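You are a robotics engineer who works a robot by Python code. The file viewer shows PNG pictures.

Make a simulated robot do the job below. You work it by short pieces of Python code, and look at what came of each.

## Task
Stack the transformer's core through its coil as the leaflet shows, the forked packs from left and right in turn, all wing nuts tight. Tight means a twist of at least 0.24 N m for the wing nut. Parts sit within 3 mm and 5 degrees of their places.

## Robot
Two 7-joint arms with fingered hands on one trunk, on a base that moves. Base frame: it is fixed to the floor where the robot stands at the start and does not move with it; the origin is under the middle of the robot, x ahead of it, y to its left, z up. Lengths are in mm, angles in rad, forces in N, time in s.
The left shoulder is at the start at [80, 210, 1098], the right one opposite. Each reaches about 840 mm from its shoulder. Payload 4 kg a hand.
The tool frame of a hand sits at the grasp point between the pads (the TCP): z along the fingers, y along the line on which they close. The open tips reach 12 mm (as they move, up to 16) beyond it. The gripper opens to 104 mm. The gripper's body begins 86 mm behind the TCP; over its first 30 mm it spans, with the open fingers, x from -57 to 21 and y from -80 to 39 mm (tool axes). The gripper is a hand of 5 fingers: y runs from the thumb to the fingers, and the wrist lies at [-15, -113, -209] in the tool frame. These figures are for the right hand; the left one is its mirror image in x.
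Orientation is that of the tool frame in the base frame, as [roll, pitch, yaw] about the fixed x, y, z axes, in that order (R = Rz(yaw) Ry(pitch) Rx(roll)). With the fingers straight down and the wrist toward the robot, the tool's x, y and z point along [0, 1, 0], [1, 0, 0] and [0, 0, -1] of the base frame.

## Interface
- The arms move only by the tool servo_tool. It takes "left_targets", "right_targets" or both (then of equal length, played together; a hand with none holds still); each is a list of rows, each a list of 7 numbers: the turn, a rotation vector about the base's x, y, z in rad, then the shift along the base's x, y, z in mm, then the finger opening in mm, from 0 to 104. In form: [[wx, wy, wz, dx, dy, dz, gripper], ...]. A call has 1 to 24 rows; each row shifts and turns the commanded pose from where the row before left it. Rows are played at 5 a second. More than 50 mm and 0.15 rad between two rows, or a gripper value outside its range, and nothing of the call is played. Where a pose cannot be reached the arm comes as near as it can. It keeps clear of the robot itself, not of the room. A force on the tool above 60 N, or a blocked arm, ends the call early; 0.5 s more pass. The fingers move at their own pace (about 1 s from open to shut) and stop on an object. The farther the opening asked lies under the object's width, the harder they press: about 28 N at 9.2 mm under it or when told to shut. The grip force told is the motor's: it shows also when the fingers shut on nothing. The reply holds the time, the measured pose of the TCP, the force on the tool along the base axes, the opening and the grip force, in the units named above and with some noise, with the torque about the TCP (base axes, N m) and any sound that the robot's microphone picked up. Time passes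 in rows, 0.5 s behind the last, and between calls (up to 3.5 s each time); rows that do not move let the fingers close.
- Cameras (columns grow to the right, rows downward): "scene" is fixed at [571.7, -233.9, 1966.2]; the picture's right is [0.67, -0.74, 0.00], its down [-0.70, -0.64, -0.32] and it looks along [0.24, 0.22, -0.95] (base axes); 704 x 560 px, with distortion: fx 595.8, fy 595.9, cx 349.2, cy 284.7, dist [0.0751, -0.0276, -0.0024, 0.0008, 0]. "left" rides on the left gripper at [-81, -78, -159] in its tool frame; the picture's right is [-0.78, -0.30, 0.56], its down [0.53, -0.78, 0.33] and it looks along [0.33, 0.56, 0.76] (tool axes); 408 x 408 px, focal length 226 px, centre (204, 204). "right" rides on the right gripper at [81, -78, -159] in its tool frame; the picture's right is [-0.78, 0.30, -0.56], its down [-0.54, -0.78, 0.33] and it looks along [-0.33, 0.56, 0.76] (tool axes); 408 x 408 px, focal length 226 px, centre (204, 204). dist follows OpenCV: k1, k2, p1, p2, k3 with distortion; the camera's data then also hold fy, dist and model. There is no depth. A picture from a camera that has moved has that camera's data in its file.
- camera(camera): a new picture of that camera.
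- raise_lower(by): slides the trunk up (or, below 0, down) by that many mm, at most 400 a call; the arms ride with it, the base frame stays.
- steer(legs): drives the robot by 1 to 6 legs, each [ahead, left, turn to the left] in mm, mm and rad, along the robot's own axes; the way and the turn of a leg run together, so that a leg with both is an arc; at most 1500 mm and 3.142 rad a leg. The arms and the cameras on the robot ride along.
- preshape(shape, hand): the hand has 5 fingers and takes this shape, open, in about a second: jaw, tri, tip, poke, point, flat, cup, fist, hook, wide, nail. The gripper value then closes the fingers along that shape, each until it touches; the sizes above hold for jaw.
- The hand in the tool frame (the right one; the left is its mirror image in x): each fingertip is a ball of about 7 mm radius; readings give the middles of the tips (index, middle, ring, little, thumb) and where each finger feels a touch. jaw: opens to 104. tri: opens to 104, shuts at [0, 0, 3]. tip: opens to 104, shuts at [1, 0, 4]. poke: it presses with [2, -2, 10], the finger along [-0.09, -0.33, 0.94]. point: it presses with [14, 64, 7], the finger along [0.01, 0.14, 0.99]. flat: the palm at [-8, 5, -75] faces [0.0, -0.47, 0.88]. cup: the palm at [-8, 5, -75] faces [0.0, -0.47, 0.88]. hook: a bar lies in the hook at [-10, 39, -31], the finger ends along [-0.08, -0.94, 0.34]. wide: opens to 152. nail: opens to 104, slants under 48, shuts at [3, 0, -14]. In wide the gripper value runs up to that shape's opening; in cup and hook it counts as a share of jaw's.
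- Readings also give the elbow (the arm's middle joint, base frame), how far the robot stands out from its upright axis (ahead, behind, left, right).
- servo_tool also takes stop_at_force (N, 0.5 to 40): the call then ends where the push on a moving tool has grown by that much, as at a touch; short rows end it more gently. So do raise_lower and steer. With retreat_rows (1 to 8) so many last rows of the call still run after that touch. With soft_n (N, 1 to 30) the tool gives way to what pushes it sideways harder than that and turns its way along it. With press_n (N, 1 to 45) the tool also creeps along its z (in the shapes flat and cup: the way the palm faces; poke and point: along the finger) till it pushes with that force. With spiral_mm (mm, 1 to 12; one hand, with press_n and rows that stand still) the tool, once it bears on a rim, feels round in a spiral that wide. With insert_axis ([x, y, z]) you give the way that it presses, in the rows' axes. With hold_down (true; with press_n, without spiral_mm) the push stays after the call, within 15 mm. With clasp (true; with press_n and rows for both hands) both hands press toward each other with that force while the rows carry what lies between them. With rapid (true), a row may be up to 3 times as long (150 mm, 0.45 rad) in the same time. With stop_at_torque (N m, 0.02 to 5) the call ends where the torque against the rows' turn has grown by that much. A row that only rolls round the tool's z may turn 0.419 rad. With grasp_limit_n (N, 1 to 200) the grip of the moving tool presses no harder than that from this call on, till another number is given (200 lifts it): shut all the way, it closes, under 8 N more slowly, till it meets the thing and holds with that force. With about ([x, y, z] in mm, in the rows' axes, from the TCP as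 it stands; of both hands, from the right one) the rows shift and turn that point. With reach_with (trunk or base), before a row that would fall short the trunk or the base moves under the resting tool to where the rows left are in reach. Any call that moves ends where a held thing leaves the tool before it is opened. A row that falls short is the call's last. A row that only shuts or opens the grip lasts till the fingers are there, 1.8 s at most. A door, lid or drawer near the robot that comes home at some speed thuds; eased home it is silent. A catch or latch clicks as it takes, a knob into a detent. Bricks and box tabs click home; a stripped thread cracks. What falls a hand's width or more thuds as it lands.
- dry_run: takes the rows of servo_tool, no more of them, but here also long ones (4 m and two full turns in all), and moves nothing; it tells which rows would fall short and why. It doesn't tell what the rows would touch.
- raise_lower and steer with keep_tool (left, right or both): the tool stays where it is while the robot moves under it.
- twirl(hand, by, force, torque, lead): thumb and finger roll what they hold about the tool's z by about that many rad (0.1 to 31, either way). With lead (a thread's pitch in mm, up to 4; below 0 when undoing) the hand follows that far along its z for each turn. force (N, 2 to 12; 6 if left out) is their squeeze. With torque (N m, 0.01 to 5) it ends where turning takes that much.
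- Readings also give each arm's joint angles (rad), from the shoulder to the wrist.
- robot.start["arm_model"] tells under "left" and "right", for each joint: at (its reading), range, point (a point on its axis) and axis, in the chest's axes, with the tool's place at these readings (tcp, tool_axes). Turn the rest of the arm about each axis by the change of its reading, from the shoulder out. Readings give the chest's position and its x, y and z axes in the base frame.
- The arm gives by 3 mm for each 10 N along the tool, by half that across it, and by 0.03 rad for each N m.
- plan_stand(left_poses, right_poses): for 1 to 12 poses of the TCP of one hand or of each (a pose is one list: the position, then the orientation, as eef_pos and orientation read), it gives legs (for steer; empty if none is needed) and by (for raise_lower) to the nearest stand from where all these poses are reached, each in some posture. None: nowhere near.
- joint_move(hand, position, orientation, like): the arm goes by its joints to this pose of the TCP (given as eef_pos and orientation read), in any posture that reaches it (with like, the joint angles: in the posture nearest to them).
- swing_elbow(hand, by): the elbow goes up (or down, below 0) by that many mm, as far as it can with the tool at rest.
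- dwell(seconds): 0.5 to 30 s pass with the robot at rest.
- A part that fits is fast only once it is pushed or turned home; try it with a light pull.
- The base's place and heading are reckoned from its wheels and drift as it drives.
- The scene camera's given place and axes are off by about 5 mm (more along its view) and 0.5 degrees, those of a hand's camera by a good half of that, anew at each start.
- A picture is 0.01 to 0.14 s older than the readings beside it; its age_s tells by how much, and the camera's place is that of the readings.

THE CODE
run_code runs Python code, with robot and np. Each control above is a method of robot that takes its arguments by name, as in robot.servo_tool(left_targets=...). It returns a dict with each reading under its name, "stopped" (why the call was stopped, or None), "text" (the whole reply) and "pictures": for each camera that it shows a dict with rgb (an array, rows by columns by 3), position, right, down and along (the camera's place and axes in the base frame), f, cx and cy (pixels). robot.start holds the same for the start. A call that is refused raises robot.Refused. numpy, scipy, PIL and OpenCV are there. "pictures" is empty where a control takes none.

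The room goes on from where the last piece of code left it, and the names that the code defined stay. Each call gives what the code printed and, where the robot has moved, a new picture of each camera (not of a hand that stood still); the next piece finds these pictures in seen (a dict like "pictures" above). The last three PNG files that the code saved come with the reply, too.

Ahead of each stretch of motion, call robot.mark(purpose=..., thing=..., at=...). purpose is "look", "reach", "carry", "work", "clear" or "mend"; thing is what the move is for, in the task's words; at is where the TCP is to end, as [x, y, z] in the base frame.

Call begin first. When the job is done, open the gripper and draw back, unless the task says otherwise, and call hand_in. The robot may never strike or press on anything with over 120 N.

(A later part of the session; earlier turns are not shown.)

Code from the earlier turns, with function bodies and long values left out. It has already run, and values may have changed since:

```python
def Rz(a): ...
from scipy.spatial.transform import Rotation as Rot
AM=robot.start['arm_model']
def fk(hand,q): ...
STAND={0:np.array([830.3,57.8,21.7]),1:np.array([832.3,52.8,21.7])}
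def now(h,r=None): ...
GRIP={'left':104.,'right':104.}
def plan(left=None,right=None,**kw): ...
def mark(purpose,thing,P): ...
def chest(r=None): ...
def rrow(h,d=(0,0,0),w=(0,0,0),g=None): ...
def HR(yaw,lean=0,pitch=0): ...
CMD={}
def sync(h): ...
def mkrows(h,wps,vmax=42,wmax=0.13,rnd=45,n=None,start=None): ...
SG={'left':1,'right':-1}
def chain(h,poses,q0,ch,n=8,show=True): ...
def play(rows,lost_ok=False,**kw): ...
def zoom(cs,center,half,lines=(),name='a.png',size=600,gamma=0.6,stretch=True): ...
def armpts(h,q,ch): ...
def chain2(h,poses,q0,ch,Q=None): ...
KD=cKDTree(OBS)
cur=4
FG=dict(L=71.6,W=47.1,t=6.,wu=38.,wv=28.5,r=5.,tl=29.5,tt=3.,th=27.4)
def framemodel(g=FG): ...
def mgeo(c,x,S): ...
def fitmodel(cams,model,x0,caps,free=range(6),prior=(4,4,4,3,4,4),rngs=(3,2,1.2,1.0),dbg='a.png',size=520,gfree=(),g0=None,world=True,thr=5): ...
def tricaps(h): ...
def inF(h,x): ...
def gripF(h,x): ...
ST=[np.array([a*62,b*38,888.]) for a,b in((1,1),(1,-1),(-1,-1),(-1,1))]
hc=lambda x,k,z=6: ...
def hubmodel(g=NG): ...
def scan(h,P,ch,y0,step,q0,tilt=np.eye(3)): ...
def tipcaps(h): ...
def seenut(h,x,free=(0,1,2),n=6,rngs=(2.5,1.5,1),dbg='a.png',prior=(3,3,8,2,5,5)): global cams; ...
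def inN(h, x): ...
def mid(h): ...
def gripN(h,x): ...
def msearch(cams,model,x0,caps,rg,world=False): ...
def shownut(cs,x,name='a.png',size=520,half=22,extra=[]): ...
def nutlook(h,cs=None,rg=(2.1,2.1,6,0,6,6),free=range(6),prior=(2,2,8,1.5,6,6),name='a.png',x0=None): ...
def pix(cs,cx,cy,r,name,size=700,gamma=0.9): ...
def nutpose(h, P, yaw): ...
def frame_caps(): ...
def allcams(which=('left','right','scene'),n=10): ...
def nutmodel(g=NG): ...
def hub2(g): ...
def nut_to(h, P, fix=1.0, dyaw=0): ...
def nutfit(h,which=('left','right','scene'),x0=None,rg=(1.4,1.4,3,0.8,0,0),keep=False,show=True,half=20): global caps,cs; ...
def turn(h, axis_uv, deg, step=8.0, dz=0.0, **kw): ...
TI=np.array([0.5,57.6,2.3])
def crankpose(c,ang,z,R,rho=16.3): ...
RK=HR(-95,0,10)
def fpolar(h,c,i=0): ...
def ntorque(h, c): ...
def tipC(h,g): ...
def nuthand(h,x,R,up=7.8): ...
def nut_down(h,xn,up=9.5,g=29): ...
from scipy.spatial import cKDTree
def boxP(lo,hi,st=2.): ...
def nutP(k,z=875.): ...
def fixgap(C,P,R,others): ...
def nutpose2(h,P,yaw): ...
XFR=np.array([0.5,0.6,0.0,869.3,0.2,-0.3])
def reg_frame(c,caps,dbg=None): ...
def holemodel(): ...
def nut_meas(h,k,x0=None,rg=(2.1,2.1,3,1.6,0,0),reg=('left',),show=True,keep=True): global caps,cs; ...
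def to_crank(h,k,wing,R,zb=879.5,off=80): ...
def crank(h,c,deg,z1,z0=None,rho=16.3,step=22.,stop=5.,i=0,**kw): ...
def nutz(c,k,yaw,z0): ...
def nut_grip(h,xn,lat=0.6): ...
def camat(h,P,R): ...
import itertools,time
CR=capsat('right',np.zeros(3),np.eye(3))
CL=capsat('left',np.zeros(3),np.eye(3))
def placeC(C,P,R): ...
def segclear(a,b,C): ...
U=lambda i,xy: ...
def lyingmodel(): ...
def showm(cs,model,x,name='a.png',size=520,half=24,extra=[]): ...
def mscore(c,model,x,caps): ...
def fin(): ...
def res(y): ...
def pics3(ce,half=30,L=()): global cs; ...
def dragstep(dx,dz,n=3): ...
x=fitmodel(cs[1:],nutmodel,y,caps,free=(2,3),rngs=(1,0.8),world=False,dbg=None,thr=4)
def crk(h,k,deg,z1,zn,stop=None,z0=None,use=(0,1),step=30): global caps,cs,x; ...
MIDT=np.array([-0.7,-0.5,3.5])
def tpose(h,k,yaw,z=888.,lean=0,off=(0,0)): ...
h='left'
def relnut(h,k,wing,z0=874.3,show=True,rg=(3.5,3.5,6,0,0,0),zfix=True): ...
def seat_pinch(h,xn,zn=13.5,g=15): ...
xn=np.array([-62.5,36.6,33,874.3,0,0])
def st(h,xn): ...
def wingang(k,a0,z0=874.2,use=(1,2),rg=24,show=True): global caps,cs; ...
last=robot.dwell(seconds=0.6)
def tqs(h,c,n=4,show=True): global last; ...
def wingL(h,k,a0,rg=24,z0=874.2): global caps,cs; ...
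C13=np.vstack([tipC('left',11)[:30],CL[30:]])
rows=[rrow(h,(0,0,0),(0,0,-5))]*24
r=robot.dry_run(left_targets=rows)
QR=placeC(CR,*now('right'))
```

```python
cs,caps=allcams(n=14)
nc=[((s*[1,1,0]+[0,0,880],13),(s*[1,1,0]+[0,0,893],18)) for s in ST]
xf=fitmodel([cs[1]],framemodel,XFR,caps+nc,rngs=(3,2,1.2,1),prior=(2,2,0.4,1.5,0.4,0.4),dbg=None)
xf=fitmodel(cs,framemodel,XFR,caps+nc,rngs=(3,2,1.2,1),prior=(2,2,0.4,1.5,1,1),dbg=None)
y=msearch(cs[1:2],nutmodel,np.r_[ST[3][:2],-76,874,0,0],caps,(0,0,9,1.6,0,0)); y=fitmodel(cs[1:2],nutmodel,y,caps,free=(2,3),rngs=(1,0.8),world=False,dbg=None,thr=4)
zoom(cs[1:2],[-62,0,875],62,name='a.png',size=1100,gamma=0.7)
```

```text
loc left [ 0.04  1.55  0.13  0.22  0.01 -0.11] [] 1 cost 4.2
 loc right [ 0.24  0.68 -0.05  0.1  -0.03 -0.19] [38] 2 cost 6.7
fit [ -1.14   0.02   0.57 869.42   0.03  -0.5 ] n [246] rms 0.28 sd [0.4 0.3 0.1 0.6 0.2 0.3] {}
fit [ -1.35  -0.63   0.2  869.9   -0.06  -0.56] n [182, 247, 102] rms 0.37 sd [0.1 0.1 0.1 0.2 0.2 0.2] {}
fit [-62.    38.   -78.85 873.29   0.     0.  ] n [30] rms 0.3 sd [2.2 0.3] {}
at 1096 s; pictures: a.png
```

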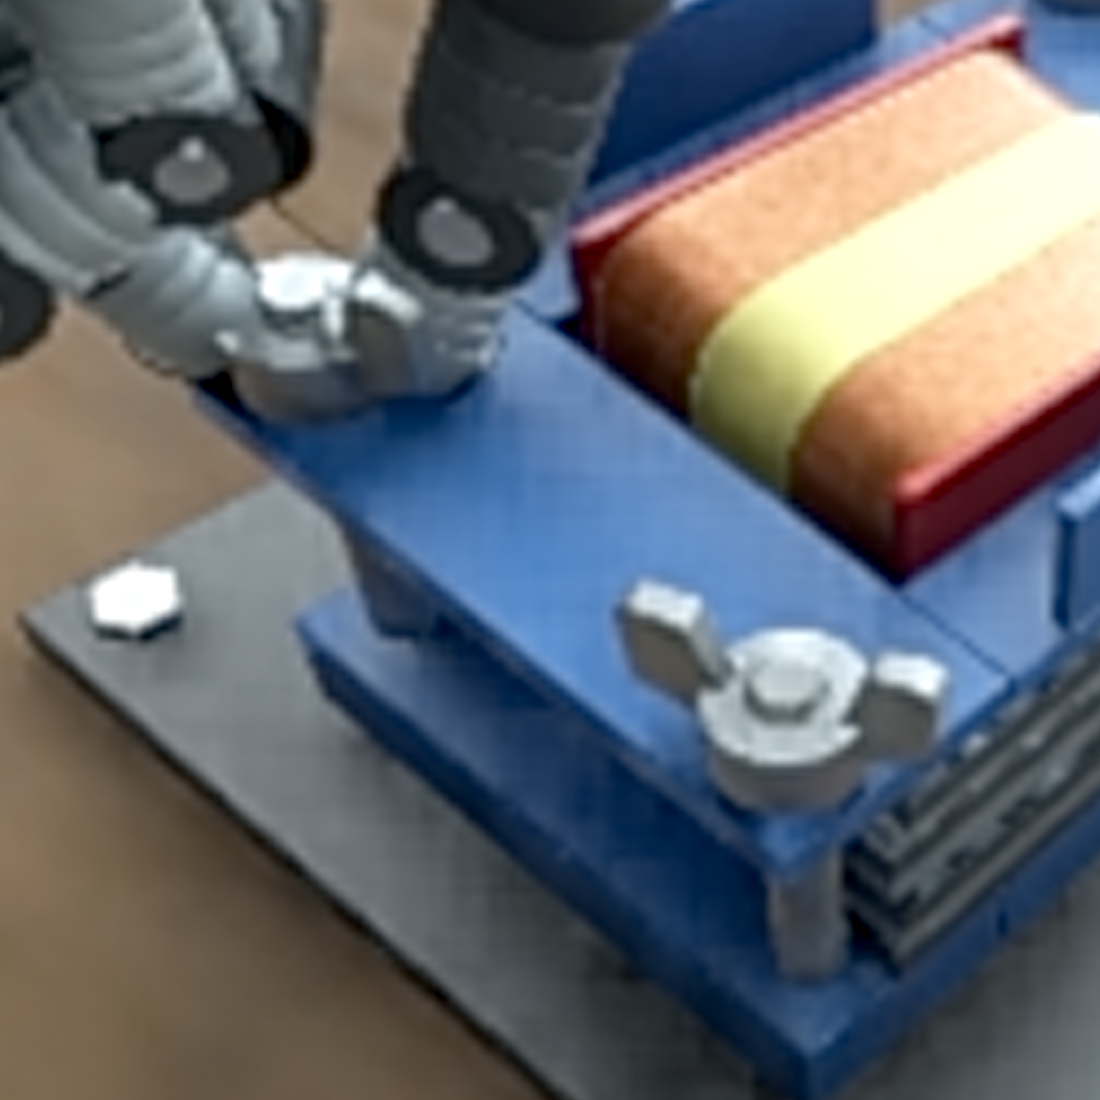

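```python
turn(h,[-62.7,36.4],-34,step=4,stop_at_torque=0.13); st(h,xn); print(tqs(h,xn[:2],2)); y=wingL(h,3,-105,rg=9)
xf=fitmodel([cs[1]],framemodel,XFR,caps+nc,rngs=(3,2,1.2,1),prior=(2,2,0.4,1.5,0.4,0.4),dbg=None)
```

```text
left T [-66.3  36.2 885.8] rpy [  0.8   0.1 104.5] F [-3.4 -1.6 -0.3] M [0.02 0.02 0.19] w 11.1 gf 10.4 q [-0.46  1.39 -1.84  1.27  1.76 -1.84 -2.7 ] elb [  25.  199. 1182.]
    tips [-1.3, 10.9, 3.4] [-2.2, -10.1, 2.7] mean F 
  t 1099.0 chest z 1231.9 ['left_touch: [[-2.6, 9.7, 3.4], -, -, -, [-2.2, -8.4, 2.9]]', 'stopped in row 9 (left hand): the torque grew by the amount asked; the commanded pose is now the measured one']
tips [[11.6, 2.0, 8.1], [-9.5, 2.0, 8.8]] tool [-1.3, 10.9, 3.4] [-2.2, -10.1, 2.7] touch [[-2.6, 9.7, 3.4], None, None, None, [-2.2, -8.4, 2.9]] w 11.1 gf 10.4 tq [0.195]
[-66.2  36.3 885.7] F [-3.1 -1.1 -0.3] mean [-3.5 -1.3  0.1] tq 0.213 [-1.3, 10.9, 3.4] [-2.2, -10.1, 1.5] 10.8
[-66.2  36.3 885.6] F [-3.1 -1.1 -0.4] mean [-3.3 -1.7 -0.2] tq 0.243 [-1.3, 10.9, 3.4] [-2.2, -10.1, 1.5] 11.4
0.228
 loc left [ 0.57  1.54 -0.56  0.25 -0.14 -0.07] [] 1 cost 4.7
 loc right [ 0.12  0.61 -0.06  0.1  -0.01 -0.21] [35] 2 cost 7.9
fit [-63.39  37.13 -98.02 874.2    0.     0.  ] n [27] rms 0.26 sd [0.3 0.3 3.1] {}
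tips line 107.0
fit [ -1.07  -0.27   0.69 869.36  -0.08  -0.58] n [265] rms 0.3 sd [0.3 0.3 0.1 0.5 0.2 0.2] {}
at 1100 s; pictures: scene, left, a.png
```

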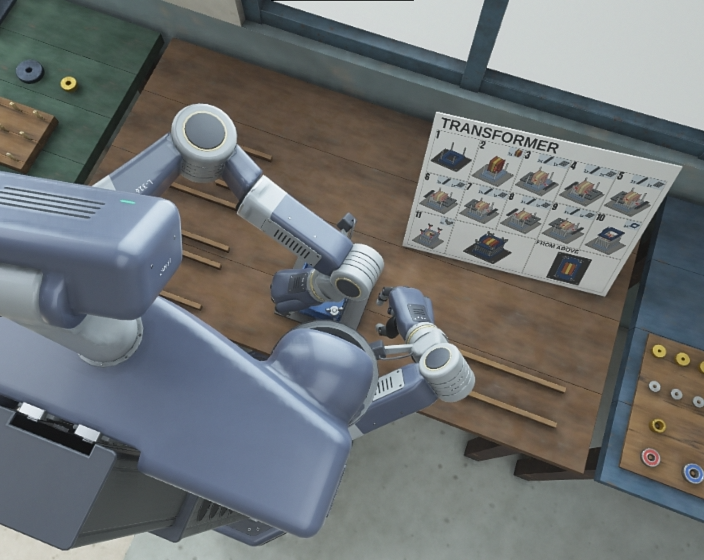

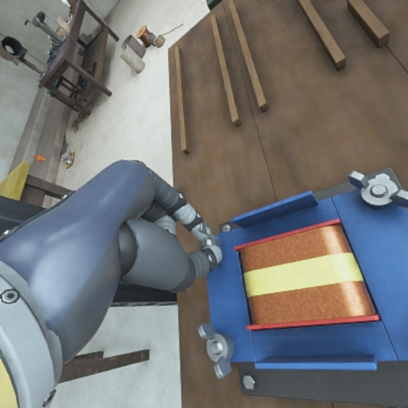

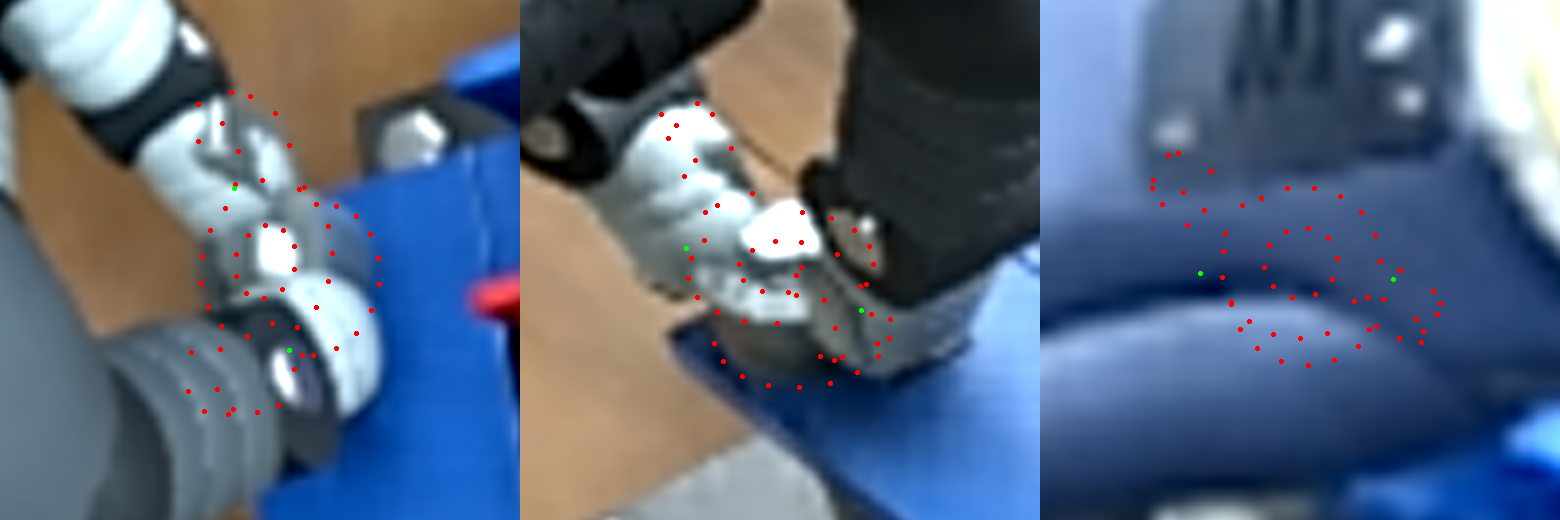

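```python
turn(h,[-63.0,36.8],-15,step=2.0,stop_at_torque=0.14,grasp_limit_n=13); st(h,xn); print(tqs(h,xn[:2],3)); y=wingL(h,3,-108,rg=9)
```

```text
left T [-67.5  36.  885.4] rpy [ 1.2  0.  97.8] F [-1.9 -0.7  0. ] M [-0.03  0.06  0.32] w 10.6 gf 13.2 q [-0.48  1.4  -1.85  1.29  1.72 -1.86 -2.78] elb [  23.  199. 1182.]
    tips [-1.3, 10.9, 3.4] [-4.8, -10.6, 2.2] mean F 
  t 1101.9 chest z 1231.9 ['left_touch: [[-2.3, 10.6, 2.8], -, -, -, [-2.5, -9.8, 1.0]]', 'stopped in row 5 (left hand): the torque grew by the amount asked; the commanded pose is now the measured one']
tips [[11.4, 2.0, 7.7], [-10.3, 2.0, 8.8]] tool [-1.3, 10.9, 3.4] [-4.8, -10.6, 2.2] touch [[-2.3, 10.6, 2.8], None, None, None, [-2.5, -9.8, 1.0]] w 10.6 gf 13.2 tq [0.322]
[-67.5  36.  885.4] F [-1.3 -1.   0.7] mean [-2.3 -1.2  0.1] tq 0.324 [-1.3, 10.9, 3.4] [-4.8, -10.6, 2.2] 12.9
[-67.5  36.  885.4] F [-2.4 -1.1  0.1] mean [-2.8 -1.4  0.1] tq 0.314 [-1.3, 10.9, 3.4] [-4.8, -10.6, 2.2] 12.9
[-67.5  36.  885.4] F [-2.8 -1.2  0.9] mean [-2.4 -0.9  0.5] tq 0.334 [-1.3, 10.9, 3.4] [-4.8, -10.6, 2.2] 13.0
0.324
 loc left [ 0.02  1.54 -0.22  0.22 -0.02 -0.08] [] 1 cost 3.3
 loc right [ 0.24  0.64 -0.01  0.11 -0.03 -0.2 ] [38] 2 cost 6.1
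fit [-63.19  37.19 -98.16 874.2    0.     0.  ] n [32] rms 0.25 sd [0.3 0.4 3.5] {}
tips line 107.1
at 1103 s; pictures: scene, left, a.png
```

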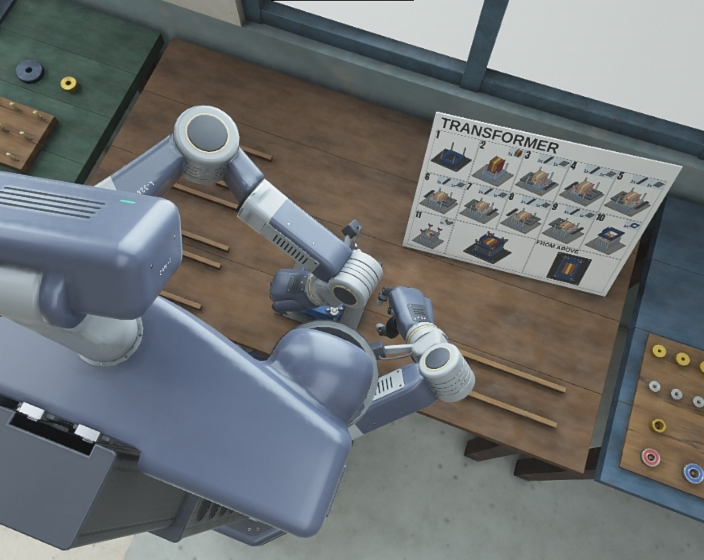

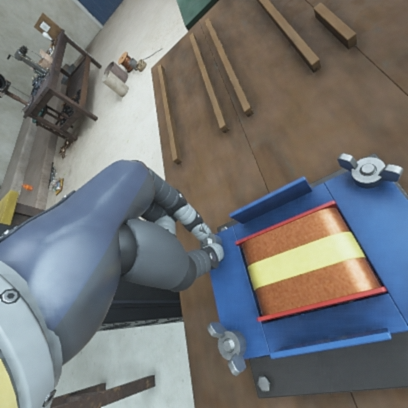

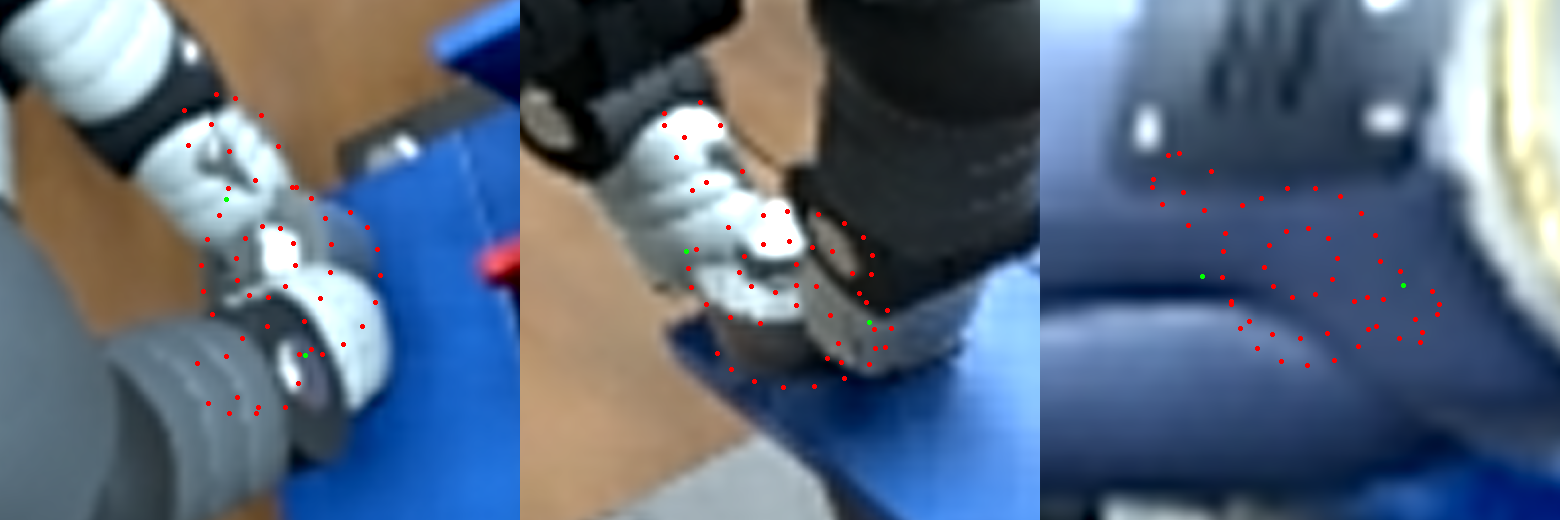

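```python
turn(h,[-63.0,36.8],-6,step=1.0,stop_at_torque=0.07); st(h,xn); print(tqs(h,xn[:2],2)); y=wingL(h,3,-101,rg=6)
```

```text
left T [-67.6  33.7 884.8] rpy [ 1.1  0.4 92.4] F [-3.8 -3.2 -0.3] M [0.03 0.05 0.39] w 9.9 gf 12.6 q [-0.5   1.45 -1.92  1.32  1.75 -1.81 -2.84] elb [  22.  188. 1200.]
    tips [-1.3, 10.9, 3.4] [-7.1, -9.6, 1.8] mean F 
  t 1105.7 chest z 1229.7 ['left_touch: [[-1.7, 10.8, 1.6], -, -, -, [-3.6, -9.7, -0.6]]']
tips [[9.0, 1.5, 7.0], [-12.3, 1.5, 8.6]] tool [-1.3, 10.9, 3.4] [-7.1, -9.6, 1.8] touch [[-1.7, 10.8, 1.6], None, None, None, [-3.6, -9.7, -0.6]] w 9.9 gf 12.6 tq [0.395]
[-67.6  33.7 884.8] F [-4.2 -3.1 -0.2] mean [-3.5 -2.1 -0.1] tq 0.404 [-1.3, 10.9, 3.4] [-7.1, -9.6, 1.8] 13.0
[-67.6  33.7 884.8] F [-3.2 -2.1  0.1] mean [-3.7 -2.8 -0.3] tq 0.391 [-1.3, 10.9, 3.4] [-7.1, -9.6, 1.8] 13.3
0.398
 loc left [ 0.22  1.29 -0.25  0.19 -0.05 -0.06] [] 1 cost 2.6
 loc right [ 0.22  0.6  -0.02  0.11 -0.03 -0.21] [37] 2 cost 8.1
fit [-63.86  38.9  -94.85 874.2    0.     0.  ] n [24] rms 0.22 sd [0.3 0.3 3.2] {}
tips line 108.4
at 1107 s; pictures: scene, left, a.png
```

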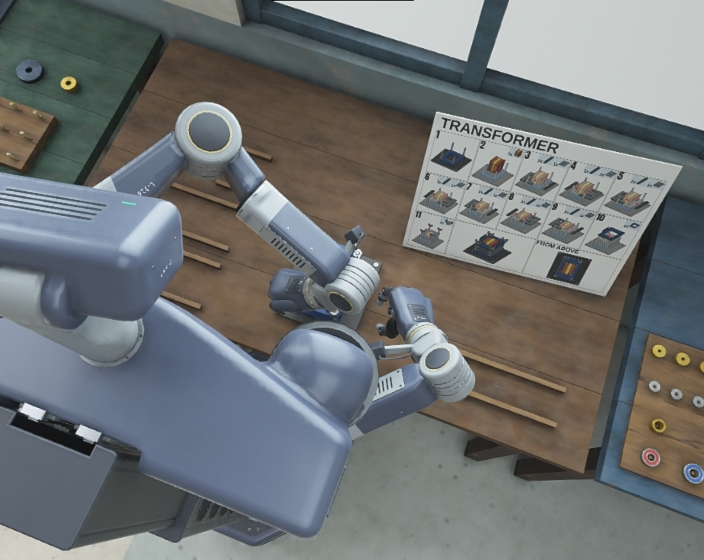

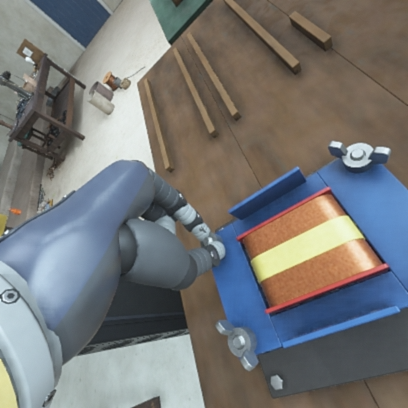

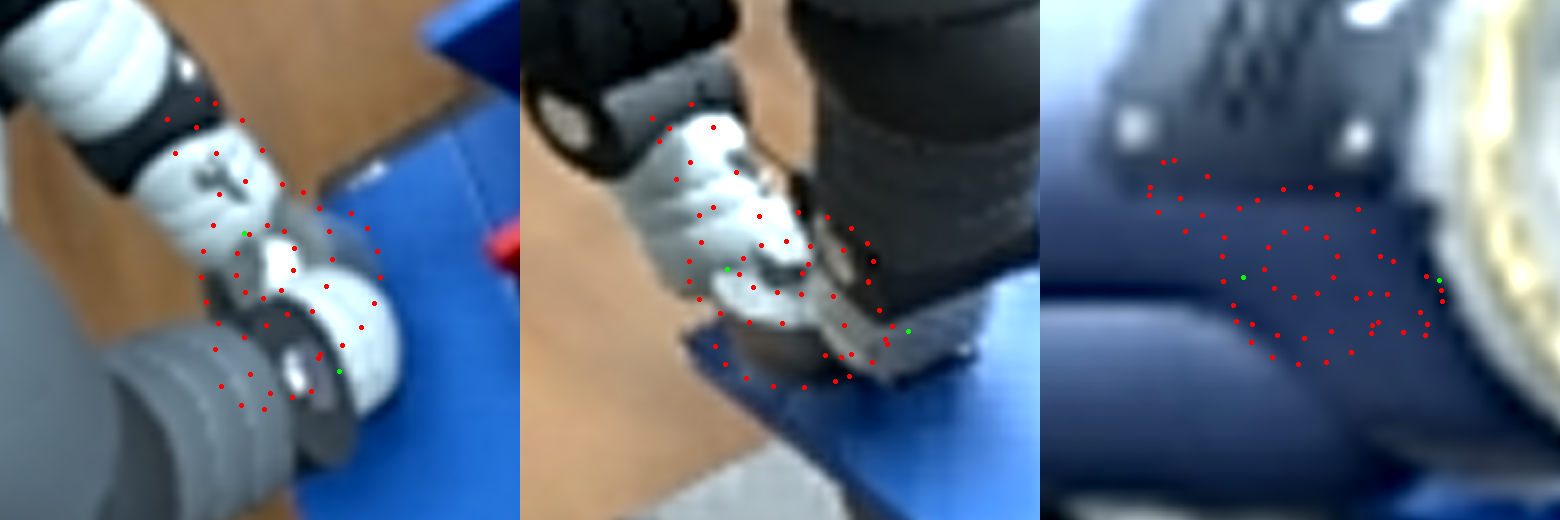

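```python
mark('clear','wing nut (tight)',now(h)[0]+[0,0,30])
def letgo(h,c,back=15,lift=26,g=26):
    P,R=now(h); d=np.r_[np.array(c[:2])-(P+R@(MIDT*[SG[h],1,1]))[:2],0]*0.7
    play({h:[rrow(h,d/3,(0,0,back/3))]*3+[rrow(h,g=18),rrow(h,(0,0,2),(0,0,3),g=g),rrow(h,(0,0,lift*0.3),(0,0,3),g=g),rrow(h,(0,0,lift*0.4),(0,0,3),g=g),rrow(h,(0,0,lift*0.3-2),(0,0,2),g=g)]},lost_ok=True)
letgo(h,[-63,36.8])
print(FG)
def allnuts(ws,zs=(874.5,)*4,use=(1,2),rg=9):
    global cs,caps
    cs,caps=allcams(); cc=[cs[i] for i in use]; out=[]
    for k in range(4):
        try:
            y=msearch(cc,nutmodel,np.r_[ST[k][:2],ws[k],zs[k],0,0],caps,(0,0,rg,1.6,0,0)); out.append(fitmodel(cc,nutmodel,y,caps,free=(2,3),rngs=(1,0.8),world=False,dbg=None,thr=4))
        except Exception as e_: print(k,'hidden'); out.append(None)
    return out
N4=allnuts([-52,35,114,-98],use=(0,1,2)); shownut(cs,N4[3],half=28)
xf=fitmodel([cs[1]],framemodel,XFR,caps+nc,rngs=(3,2,1.2,1),prior=(2,2,0.4,1.5,0.4,0.4),dbg=None)
```

```text
track err left [2.5 3.5 0. ] [ 0.38  0.01 -0.97]
left T [-62.3  39.7 910.8] rpy [  1.    0.1 117.4] F [-0.4 -0.8 -0.5] M [ 0.    0.   -0.01] w 29.3 gf 0.0 q [-0.4   1.45 -1.82  1.29  1.9  -1.82 -2.54] elb [  32.  220. 1200.]
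    tips [0.7, 19.8, 3.9] [-0.1, -21.1, 3.1] mean F 
  t 1109.2 chest z 1232.9 []
{'L': 71.6, 'W': 47.3, 't': 6.0, 'wu': 38.8, 'wv': 29.4, 'r': 4.65, 'tl': 29.0, 'tt': 3.0, 'th': 27.8}
 loc left [ 0.62  0.83 -0.11  0.14 -0.12 -0.1 ] [] 1 cost 2.6
 loc right [ 0.23  0.67 -0.01  0.11 -0.03 -0.2 ] [38] 2 cost 6.3
fit [ 62.    38.   -44.54 875.73   0.     0.  ] n [39, 95, 12] rms 0.39 sd [0.8 0.2] {}
fit [ 62.   -38.    32.01 876.17   0.     0.  ] n [7, 70] rms 0.35 sd [1.4 0.3] {}
fit [-62.   -38.   114.05 875.21   0.     0.  ] n [35, 83, 75] rms 0.34 sd [0.8 0.2] {}
fit [-62.    38.   -94.77 874.34   0.     0.  ] n [21, 76] rms 0.39 sd [0.8 0.2] {}
fit [ -0.69   0.17   0.91 869.34   0.39  -0.63] n [263] rms 0.26 sd [0.3 0.3 0.1 0.5 0.2 0.2] {}
at 1109 s; pictures: scene, left, a.png
```

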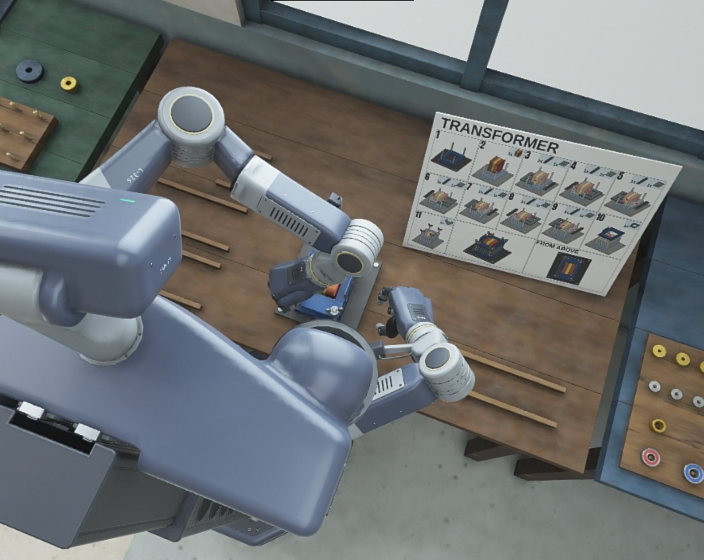

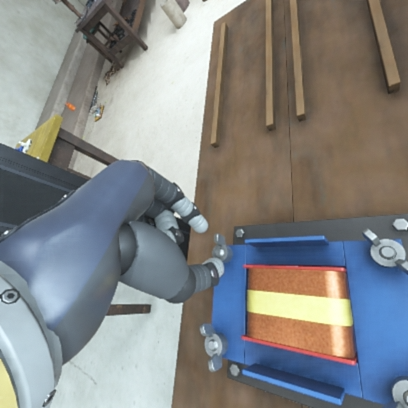

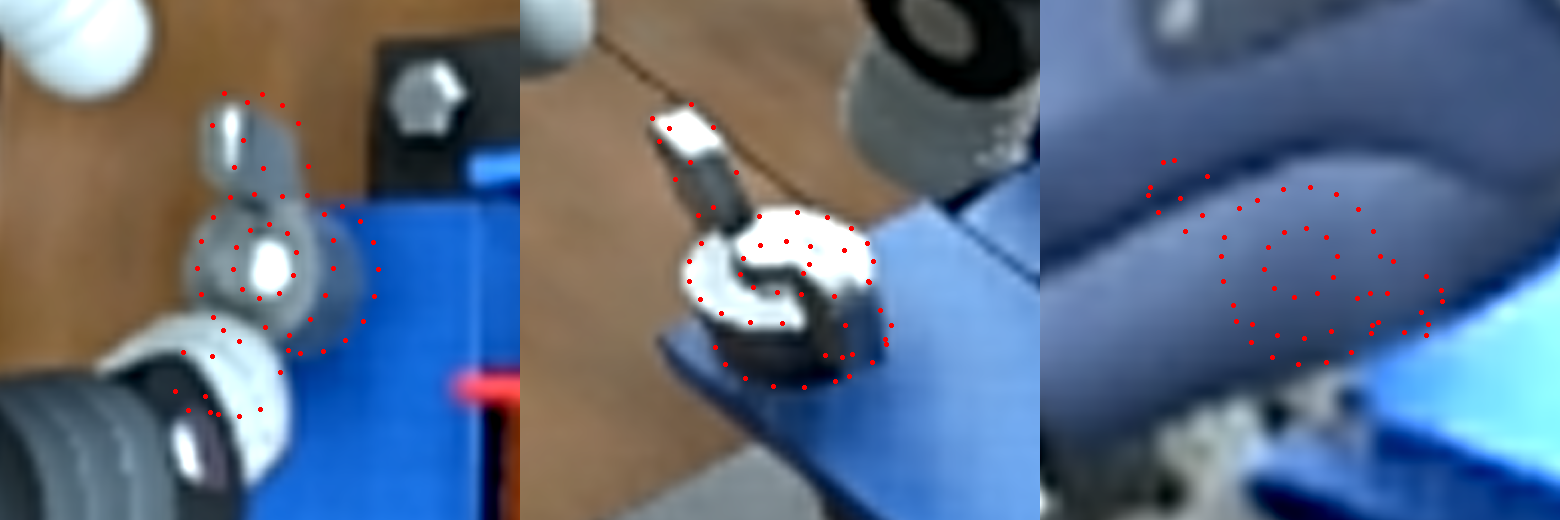

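```python
def longrows(h,poses):
    p,R=CMD[h]; Z=Rz(np.radians(STAND[cur][2])); o=[]
    for P,R1 in poses:
        o.append([float(a) for a in np.r_[Z@Rot.from_matrix(R1@R.T).as_rotvec(),Z@(np.array(P)-p),GRIP[h]]]); p,R=np.array(P),R1
    return o
sync('left'); sync('right')
LP=[(np.array([-40.,100,950]),HR(-200)),(np.array([0.,170,950]),HR(-130)),(np.array([30.,200,940]),HR(-70))]
for k in (1,2):
  for Y0 in (110,200):
    ys=list(range(Y0,-76,-15))[:20]
    pr=[now('right'),(now('right')[0]+[0,0,30],now('right')[1]),tpose('right',k,(20+Y0)/2,z=925),tpose('right',k,Y0,z=905)]+[tpose('right',k,y,z=882) for y in ys]
    pl=LP+[LP[-1]]*(len(pr)-3)
    r=robot.dry_run(left_targets=longrows('left',pl),right_targets=longrows('right',pr)); print(k,Y0,dict(zip(range(5,25),ys))); print('  ',[l[:330] for l in r['text'].split('\n') if 'fingertips' not in l])
```

```text
1 110 {5: 110, 6: 95, 7: 80, 8: 65, 9: 50, 10: 35, 11: 20, 12: 5, 13: -10, 14: -25, 15: -40, 16: -55, 17: -70}
   ['every row is in reach']
1 200 {5: 200, 6: 185, 7: 170, 8: 155, 9: 140, 10: 125, 11: 110, 12: 95, 13: 80, 14: 65, 15: 50, 16: 35, 17: 20, 18: 5, 19: -10, 20: -25, 21: -40, 22: -55, 23: -70}
   ['right hand would fall short: row 3, 4, 5, 6, 7, 8, 9, 10, 11, 12, 13, 14 (row 3: joint 1 at its end (1 is at the shoulder); short by 38.0 mm and 0.436 rad; the last pose is in reach with the trunk moved by 50.0 mm; with reach_with the robot looks for a place from which the rows are in reach)']
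2 110 {5: 110, 6: 95, 7: 80, 8: 65, 9: 50, 10: 35, 11: 20, 12: 5, 13: -10, 14: -25, 15: -40, 16: -55, 17: -70}
   ['every row is in reach']
2 200 {5: 200, 6: 185, 7: 170, 8: 155, 9: 140, 10: 125, 11: 110, 12: 95, 13: 80, 14: 65, 15: 50, 16: 35, 17: 20, 18: 5, 19: -10, 20: -25, 21: -40, 22: -55, 23: -70}
   ['right hand would fall short: row 4, 5, 6, 7, 8, 9, 10 (row 4: joint 1 at its end (1 is at the shoulder); short by 18.0 mm and 1.466 rad; another posture of the arm reaches the last pose; with reach_with the robot looks for a place from which the rows are in reach)']
at 1109 s; pictures: scene
```

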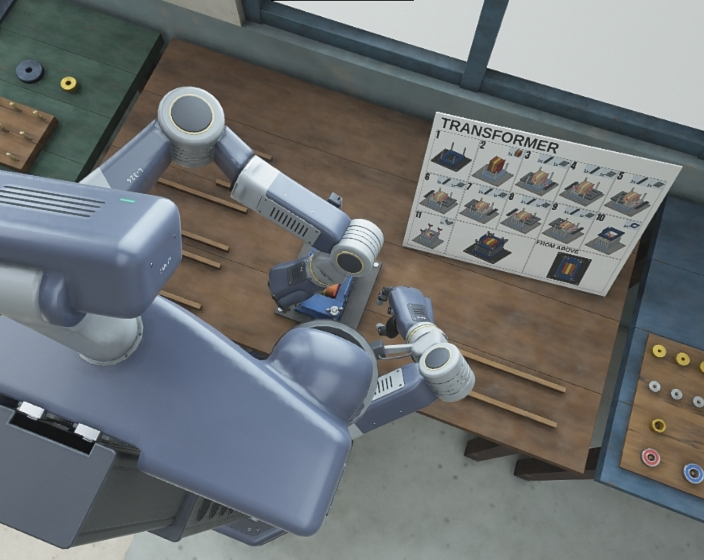

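```python
RP=[(np.array([-45.,-200,930]),HR(20,22,-8)),(np.array([-40.,-270,940]),HR(15,22,-8))]
for k in (0,1,2):
    ys=list(range(15,-286,-15))[:20]
    pl=[(now('left')[0]+[0,0,20],HR(-220)),tpose('left',k,-150,z=930),tpose('left',k,-70,z=930),tpose('left',k,-10,z=915)]+[tpose('left',k,y,z=882) for y in ys]
    pr=RP+[RP[-1]]*(len(pl)-2)
    r=robot.dry_run(left_targets=longrows('left',pl),right_targets=longrows('right',pr)); print(k,dict(zip(range(5,25),ys))); print('  ',[l[:330] for l in r['text'].split('\n') if 'fingertips' not in l])
```

```text
0 {5: 15, 6: 0, 7: -15, 8: -30, 9: -45, 10: -60, 11: -75, 12: -90, 13: -105, 14: -120, 15: -135, 16: -150, 17: -165, 18: -180, 19: -195, 20: -210, 21: -225, 22: -240, 23: -255, 24: -270}
   ['every row is in reach']
1 {5: 15, 6: 0, 7: -15, 8: -30, 9: -45, 10: -60, 11: -75, 12: -90, 13: -105, 14: -120, 15: -135, 16: -150, 17: -165, 18: -180, 19: -195, 20: -210, 21: -225, 22: -240, 23: -255, 24: -270}
   ['left hand would fall short: row 22, 23, 24 (row 22: joint 6, 7 at its end (1 is at the shoulder); short by 2.0 mm and 0.209 rad; another posture of the arm reaches the last pose; with reach_with the robot looks for a place from which the rows are in reach)']
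2 {5: 15, 6: 0, 7: -15, 8: -30, 9: -45, 10: -60, 11: -75, 12: -90, 13: -105, 14: -120, 15: -135, 16: -150, 17: -165, 18: -180, 19: -195, 20: -210, 21: -225, 22: -240, 23: -255, 24: -270}
   ['every row is in reach']
at 1109 s; pictures: scene
```

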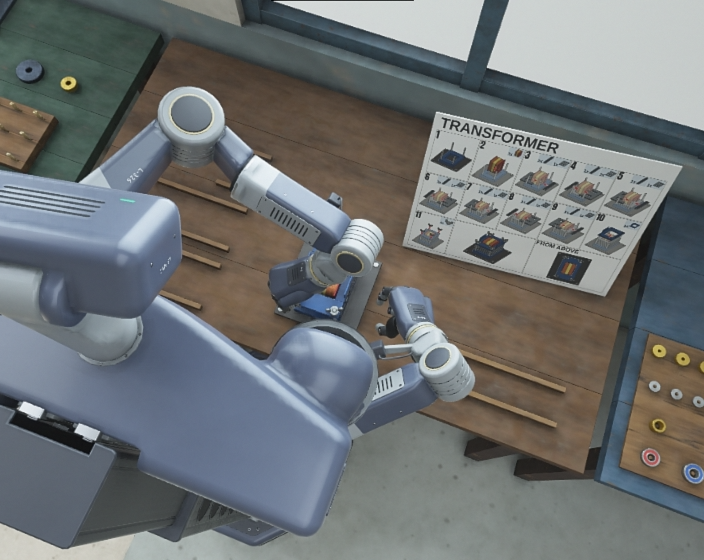

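```python
Ls=np.vstack([placeC(CL[::2],*tpose('left',k,y,z=z)) for k,y1 in ((1,-230),(2,-275)) for y in range(15,y1,-20) for z in (882,915)])
KLs=[cKDTree(Ls[(Ls[:,3]>a)&(Ls[:,3]<=b),:3]) for a,b in ((0,12),(12,25),(25,60))]; RS=(12,25,48)
T4=np.array([np.r_[s[:2],885] for s in ST]); res=[]
for u,v,z,yaw,lean,pit in itertools.product((-80,-40,0,40),(-270,-240,-210,-180),(860,890),(20,40,60),(20,32,44),(-20,-8,5)):
    P=np.array([u,v,z],float); R=HR(yaw,lean,pit); c=camat('right',P,R); d=T4-c['position']; zz=d@c['along']
    px=226*np.c_[d@c['right'],d@c['down']]/zz[:,None]
    if zz.min()<0 or np.abs(px).max()>185: continue
    Q=placeC(CR,P,R); gl=min((K.query(Q[:,:3])[0]-Q[:,3]-r_).min() for K,r_ in zip(KLs,RS))
    if gl<25 or (KD.query(Q[:,:3])[0]-Q[:,3]).min()<30 or (Q[:,2]-Q[:,3]).min()<835: continue
    if min(segclear(c['position']+d_*0.12,t_,Q[:-10]) for d_,t_ in zip(d,T4))<8: continue
    res.append((np.linalg.norm(d,axis=1).mean(),u,v,z,yaw,lean,pit,gl,np.abs(px).max()))
res.sort(); print(len(res)); ch_=chest(); lo,hi=np.array(AM['right']['range']).T; k=0
for r in res[:50]:
    P=np.array(r[1:4],float); R=HR(*r[4:7]); q=chain('right',[now('right'),(P,R)],last['right_joint angles'],ch_,n=4,show=False); mg=np.minimum(q-lo,hi-q).min(); e_=np.linalg.norm(ch_[1]@fk('right',q)[0]+ch_[0]-P)
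    if mg>0.1 and e_<2: print(np.round(r).astype(int),round(mg,2),armpts('right',q,ch_)[3].round()); k+=1
    if k>10: break
```

```text
454
[ 293    0 -180  860   40   32    5   31  151] 0.14 [-262. -238.  957.]
[ 304  -80 -180  860   20   20   -8   33  168] 0.14 [-323.  -51.  945.]
[ 311    0 -180  860   40   44    5   42  133] 0.11 [-246. -259.  967.]
[ 311    0 -210  860   60   20    5   46  176] 0.19 [-260. -294.  991.]
[ 318    0 -210  860   40   32    5   59  157] 0.12 [-259. -255.  965.]
[ 319    0 -180  890   40   32   -8   36  153] 0.22 [-294. -231.  958.]
[ 322    0 -180  890   20   44    5   41  169] 0.27 [-300. -246.  966.]
[ 324   40 -210  890   60   20    5   37  154] 0.1 [-222. -323. 1017.]
at 1109 s; pictures: none, as the robot has not moved
```

```python
h='left'; k=1; wing=33
def crankpose(k,ang,z,rho=16.0,R=RK): return np.r_[ST[k][:2]+rho*np.array([np.cos(np.radians(ang)),np.sin(np.radians(ang))]),z]-R@TI,R
A=crankpose(1,wing+75,910); P0,R0=CMD[h]
wl=[(P0+[6,2,20],HR(-228),30),(np.array([-10.,35,940]),HR(-180),45),(np.array([40.,35,940]),HR(-130,0,5),75),(A[0]+[0,0,8],HR(-100,0,10),100),A+(104,)]
PKR=(np.array([-5.,-200,878]),HR(38,33,-5)); wr=[PKR+(32,)]
rows=plan(wl,wr,vmax=25,wmax=0.135,rnd=20); n=len(rows['left']); m=len(mkrows('right',wr,vmax=16)); rows['right']=mkrows('right',wr,vmax=16)+[rrow('right')]*(n-m); print(n,m)
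print(robot.dry_run(left_targets=longrows('left',[w_[:2] for w_ in wl]),right_targets=longrows('right',[PKR]*5))['text'][:200])
mark('reach','wing nut (the opposite one, to run it home)',A[0]-[0,0,17])
play(rows); xn=relnut(h,1,33,z0=875.3)
```

```text
22 8
every row is in reach
left fingertips at the last pose, as now bent (base frame): [[886.0, 90.0, 916.0], [890.0, 106.0, 970.0], [905.0, 112.0, 979.0], [917.0, 115.0, 986.0], [875.0, 128.0, 924.0]]
rig
  track err left [-1.7 -0.9  0.8] [ 0.43  0.25 -0.11]
  track err right [-0.2 -0.2 -0.9] [-0.21  0.18 -0.12]
left T [ 59.7  32.5 923.1] rpy [ -0.3  10.4 -95.2] F [ 0.3  1.1 -0.1] M [-0.01 -0.01 -0.02] w 94.1 gf 0.0 q [ 0.16  1.66 -1.96  1.56  1.88 -0.74 -0.42] elb [  43.  378. 1262.]
    tips [0.4, 54.5, 4.4] [-0.5, -59.9, 0.7] mean F 
right T [  -5.2 -200.2  877.1] rpy [33.  -3.9 35.2] F [0.5 0.4 0.1] M [ 0.03  0.02 -0.01] w 30.3 gf 0.0 q [-1.29 -0.7   1.67  1.58  1.6  -1.6  -0.74] elb [-324. -283.  999.]
    tips [0.2, 22.7, 3.9] [-0.4, -24.0, 2.8] mean F 
  t 1116.0 chest z 1230.2 []
fit [ 63.16 -38.03  30.63 875.3    0.     0.  ] n [32] rms 0.41 sd [0.3 0.4 2.2] {}
[[-17.2, -9.3, 33.6], [-129.0, -9.3, 57.9]]
at 1116 s; pictures: scene, right, left, a.png
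```

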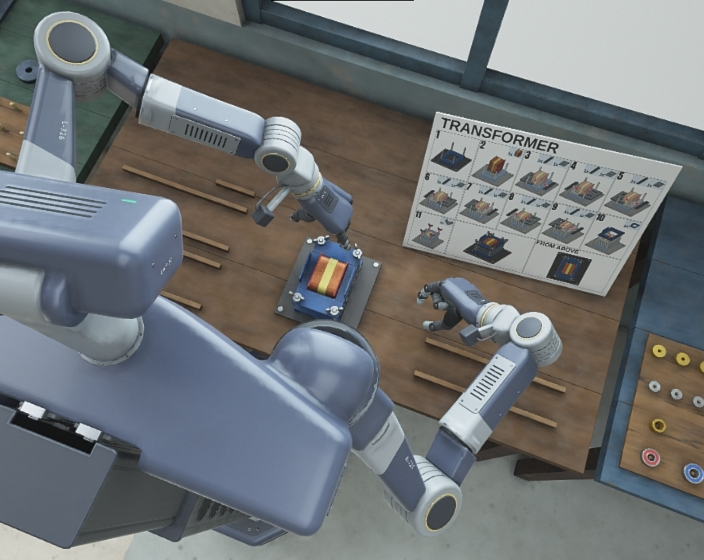

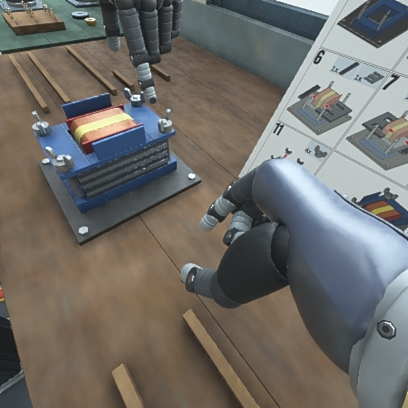

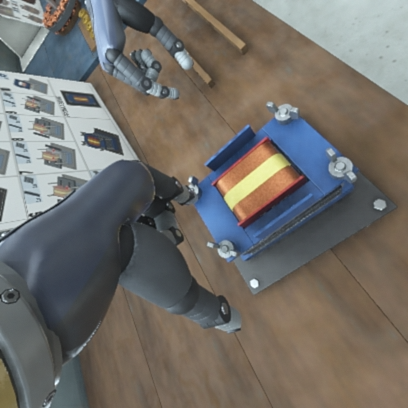

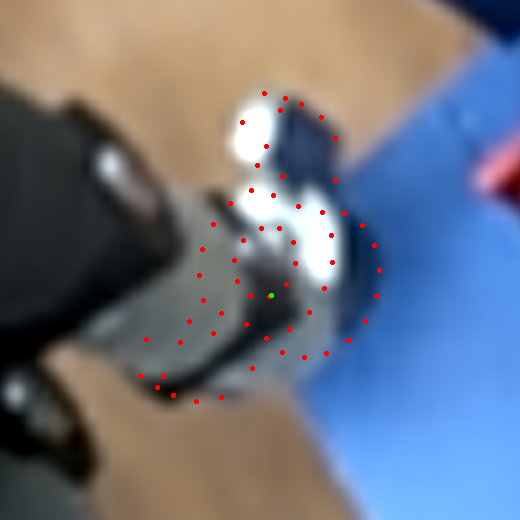

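```python
def crk2(h,k,c,deg,z0,z1,zn,rho=16.0,step=22,stop=None,lower=False,use=(0,1,2),look=True):
    global cs,caps,x
    P,R=now(h); t=P+R@(TI*[SG[h],1,1])+(CMD[h][0]-P)*0.5; a0=np.degrees(np.arctan2(*(t[:2]-c[:2])[::-1])); pol=lambda a,z:np.array([c[0]+rho*np.cos(np.radians(a)),c[1]+rho*np.sin(np.radians(a)),z]); pts=[]
    if lower: zt=t[2]; pts=[pol(a0-4*(i+1),zt+(z0-zt)*(i+1)/4) for i in range(4)]; a0-=16
    n=int(np.ceil(abs(deg)/step)); pts+=[pol(a0+deg*(i+1)/n,z0+(z1-z0)*(i+1)/n) for i in range(n)]; rows=[]
    for p in pts: rows.append(rrow(h,p-t)); t=p
    play({h:rows},**({'stop_at_force':stop} if stop else {})); print('finger',np.round(fpolar(h,c),1),last['stopped'],ntorque(h,c))
    cs,caps=allcams(); a=fpolar(h,c)[1]; cc=[cs[i] for i in use]
    y=msearch(cc,nutmodel,np.r_[ST[k][:2],a-32,zn,0,0],caps,(0,0,87,1.6,0,0)); x=fitmodel(cc,nutmodel,y,caps,free=(2,3),rngs=(1,0.8),world=False,dbg=None,thr=4); shownut(cs,x,half=30)
c1=np.array([62.8,-38.0]); mark('work','wing nut (run it home)',CMD[h][0]-[0,0,17])
crk2(h,1,c1,-170,892.3,892,875.2,lower=True,step=18)
```

```text
track err left [-0.4 -3.2  1.6] [0.18 0.11 0.25]
left T [ 72.9   0.1 905.9] rpy [ -0.2  10.2 -94.8] F [ 1.  -1.   0.2] M [-0.03 -0.02  0.09] w 98.2 gf 0.0 q [ 0.06  1.59 -1.96  1.42  1.86 -0.74 -0.43] elb [  48.  355. 1246.]
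    tips [-0.4, 63.0, 1.4] [-0.5, -59.9, 0.7] mean F 
  t 1119.8 chest z 1235.1 ['left_touch: [[-3.0, 58.1, 2.9], -, -, -, -]']
finger [ 23.8 -79.  893.3] None [0.042, 0.016]
 loc left [ 0.12 -0.2   0.03 -0.04 -0.02 -0.01] [] 1 cost 0.1
 loc right [ 0.38  0.2   0.18  0.06  0.09 -0.27] [8] 2 cost 4.4
fit [ 62.   -38.   -71.67 875.94   0.     0.  ] n [70, 70, 66] rms 0.31 sd [0.7 0.2] {}
at 1120 s; pictures: scene, left, a.png
```

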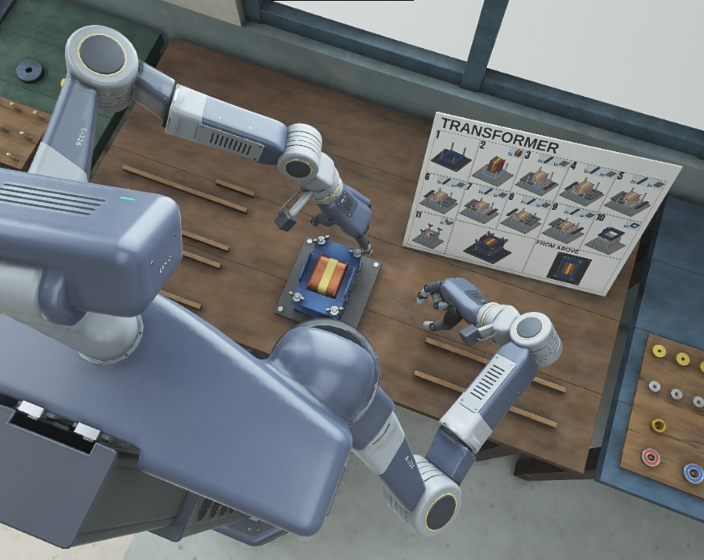

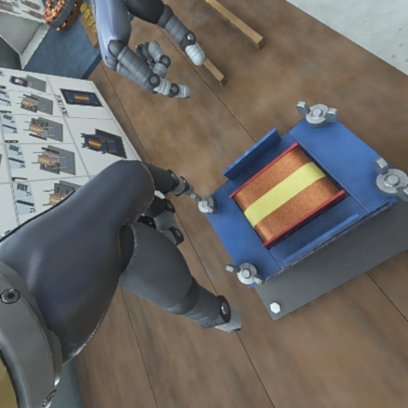

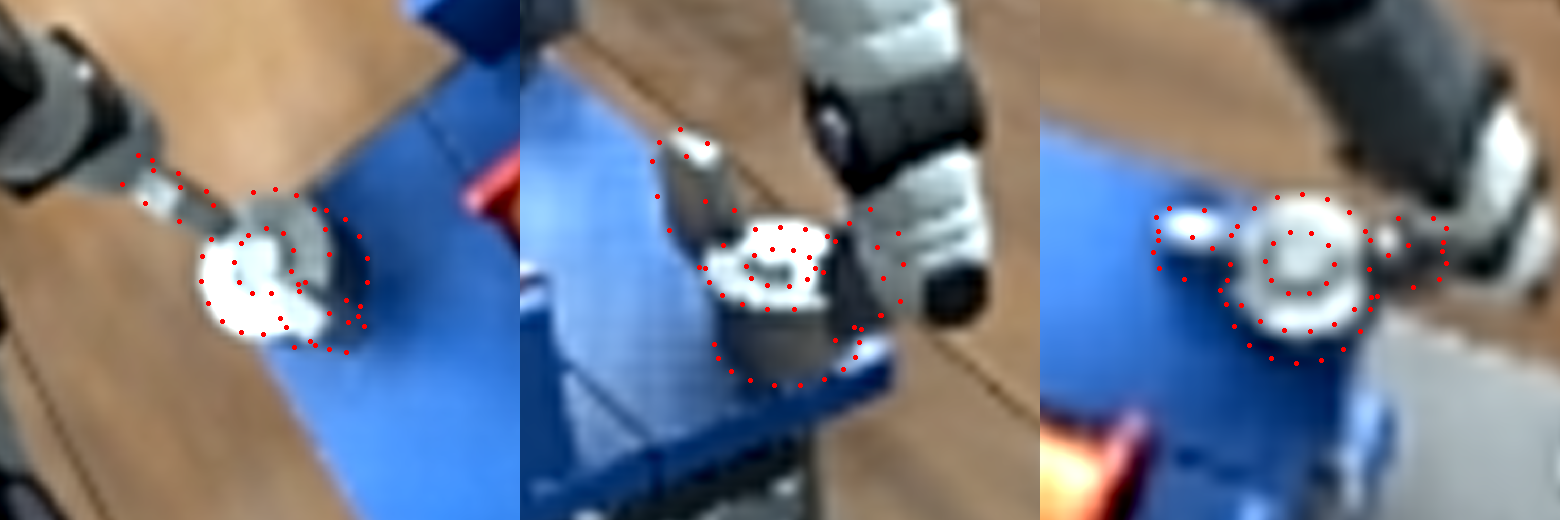

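```python
crk2(h,1,c1+[0,0.8],-360,892.0,891.2,875.2,rho=14.8,step=20)
```

```text
track err left [ 3.7  4.5 -1.3] [ 0.37 -0.02  0.47]
left T [ 75.5  10.2 902. ] rpy [ -0.1  10.5 -94.4] F [ 3.3  5.2 -0.7] M [ 0.09 -0.    0.22] w 95.6 gf 0.0 q [ 0.07  1.58 -1.97  1.43  1.84 -0.74 -0.43] elb [  48.  355. 1245.]
    tips [1.8, 56.8, 3.1] [-0.5, -59.9, 0.7] mean F 
  t 1123.9 chest z 1236.3 ['left_touch: [[-2.5, 63.5, -1.3], -, -, -, -]']
finger [ 12.9 -37.7 888.6] None [0.13, 0.077]
 loc left [-0.13  0.41 -0.03  0.07  0.03  0.02] [] 1 cost 0.4
 loc right [ 0.13  0.3   0.54  0.13  0.13 -0.22] [8] 2 cost 5.3
fit [ 62.   -38.   -66.75 875.23   0.     0.  ] n [51, 69, 74] rms 0.33 sd [1.  0.2] {}
at 1124 s; pictures: scene, left, a.png
```

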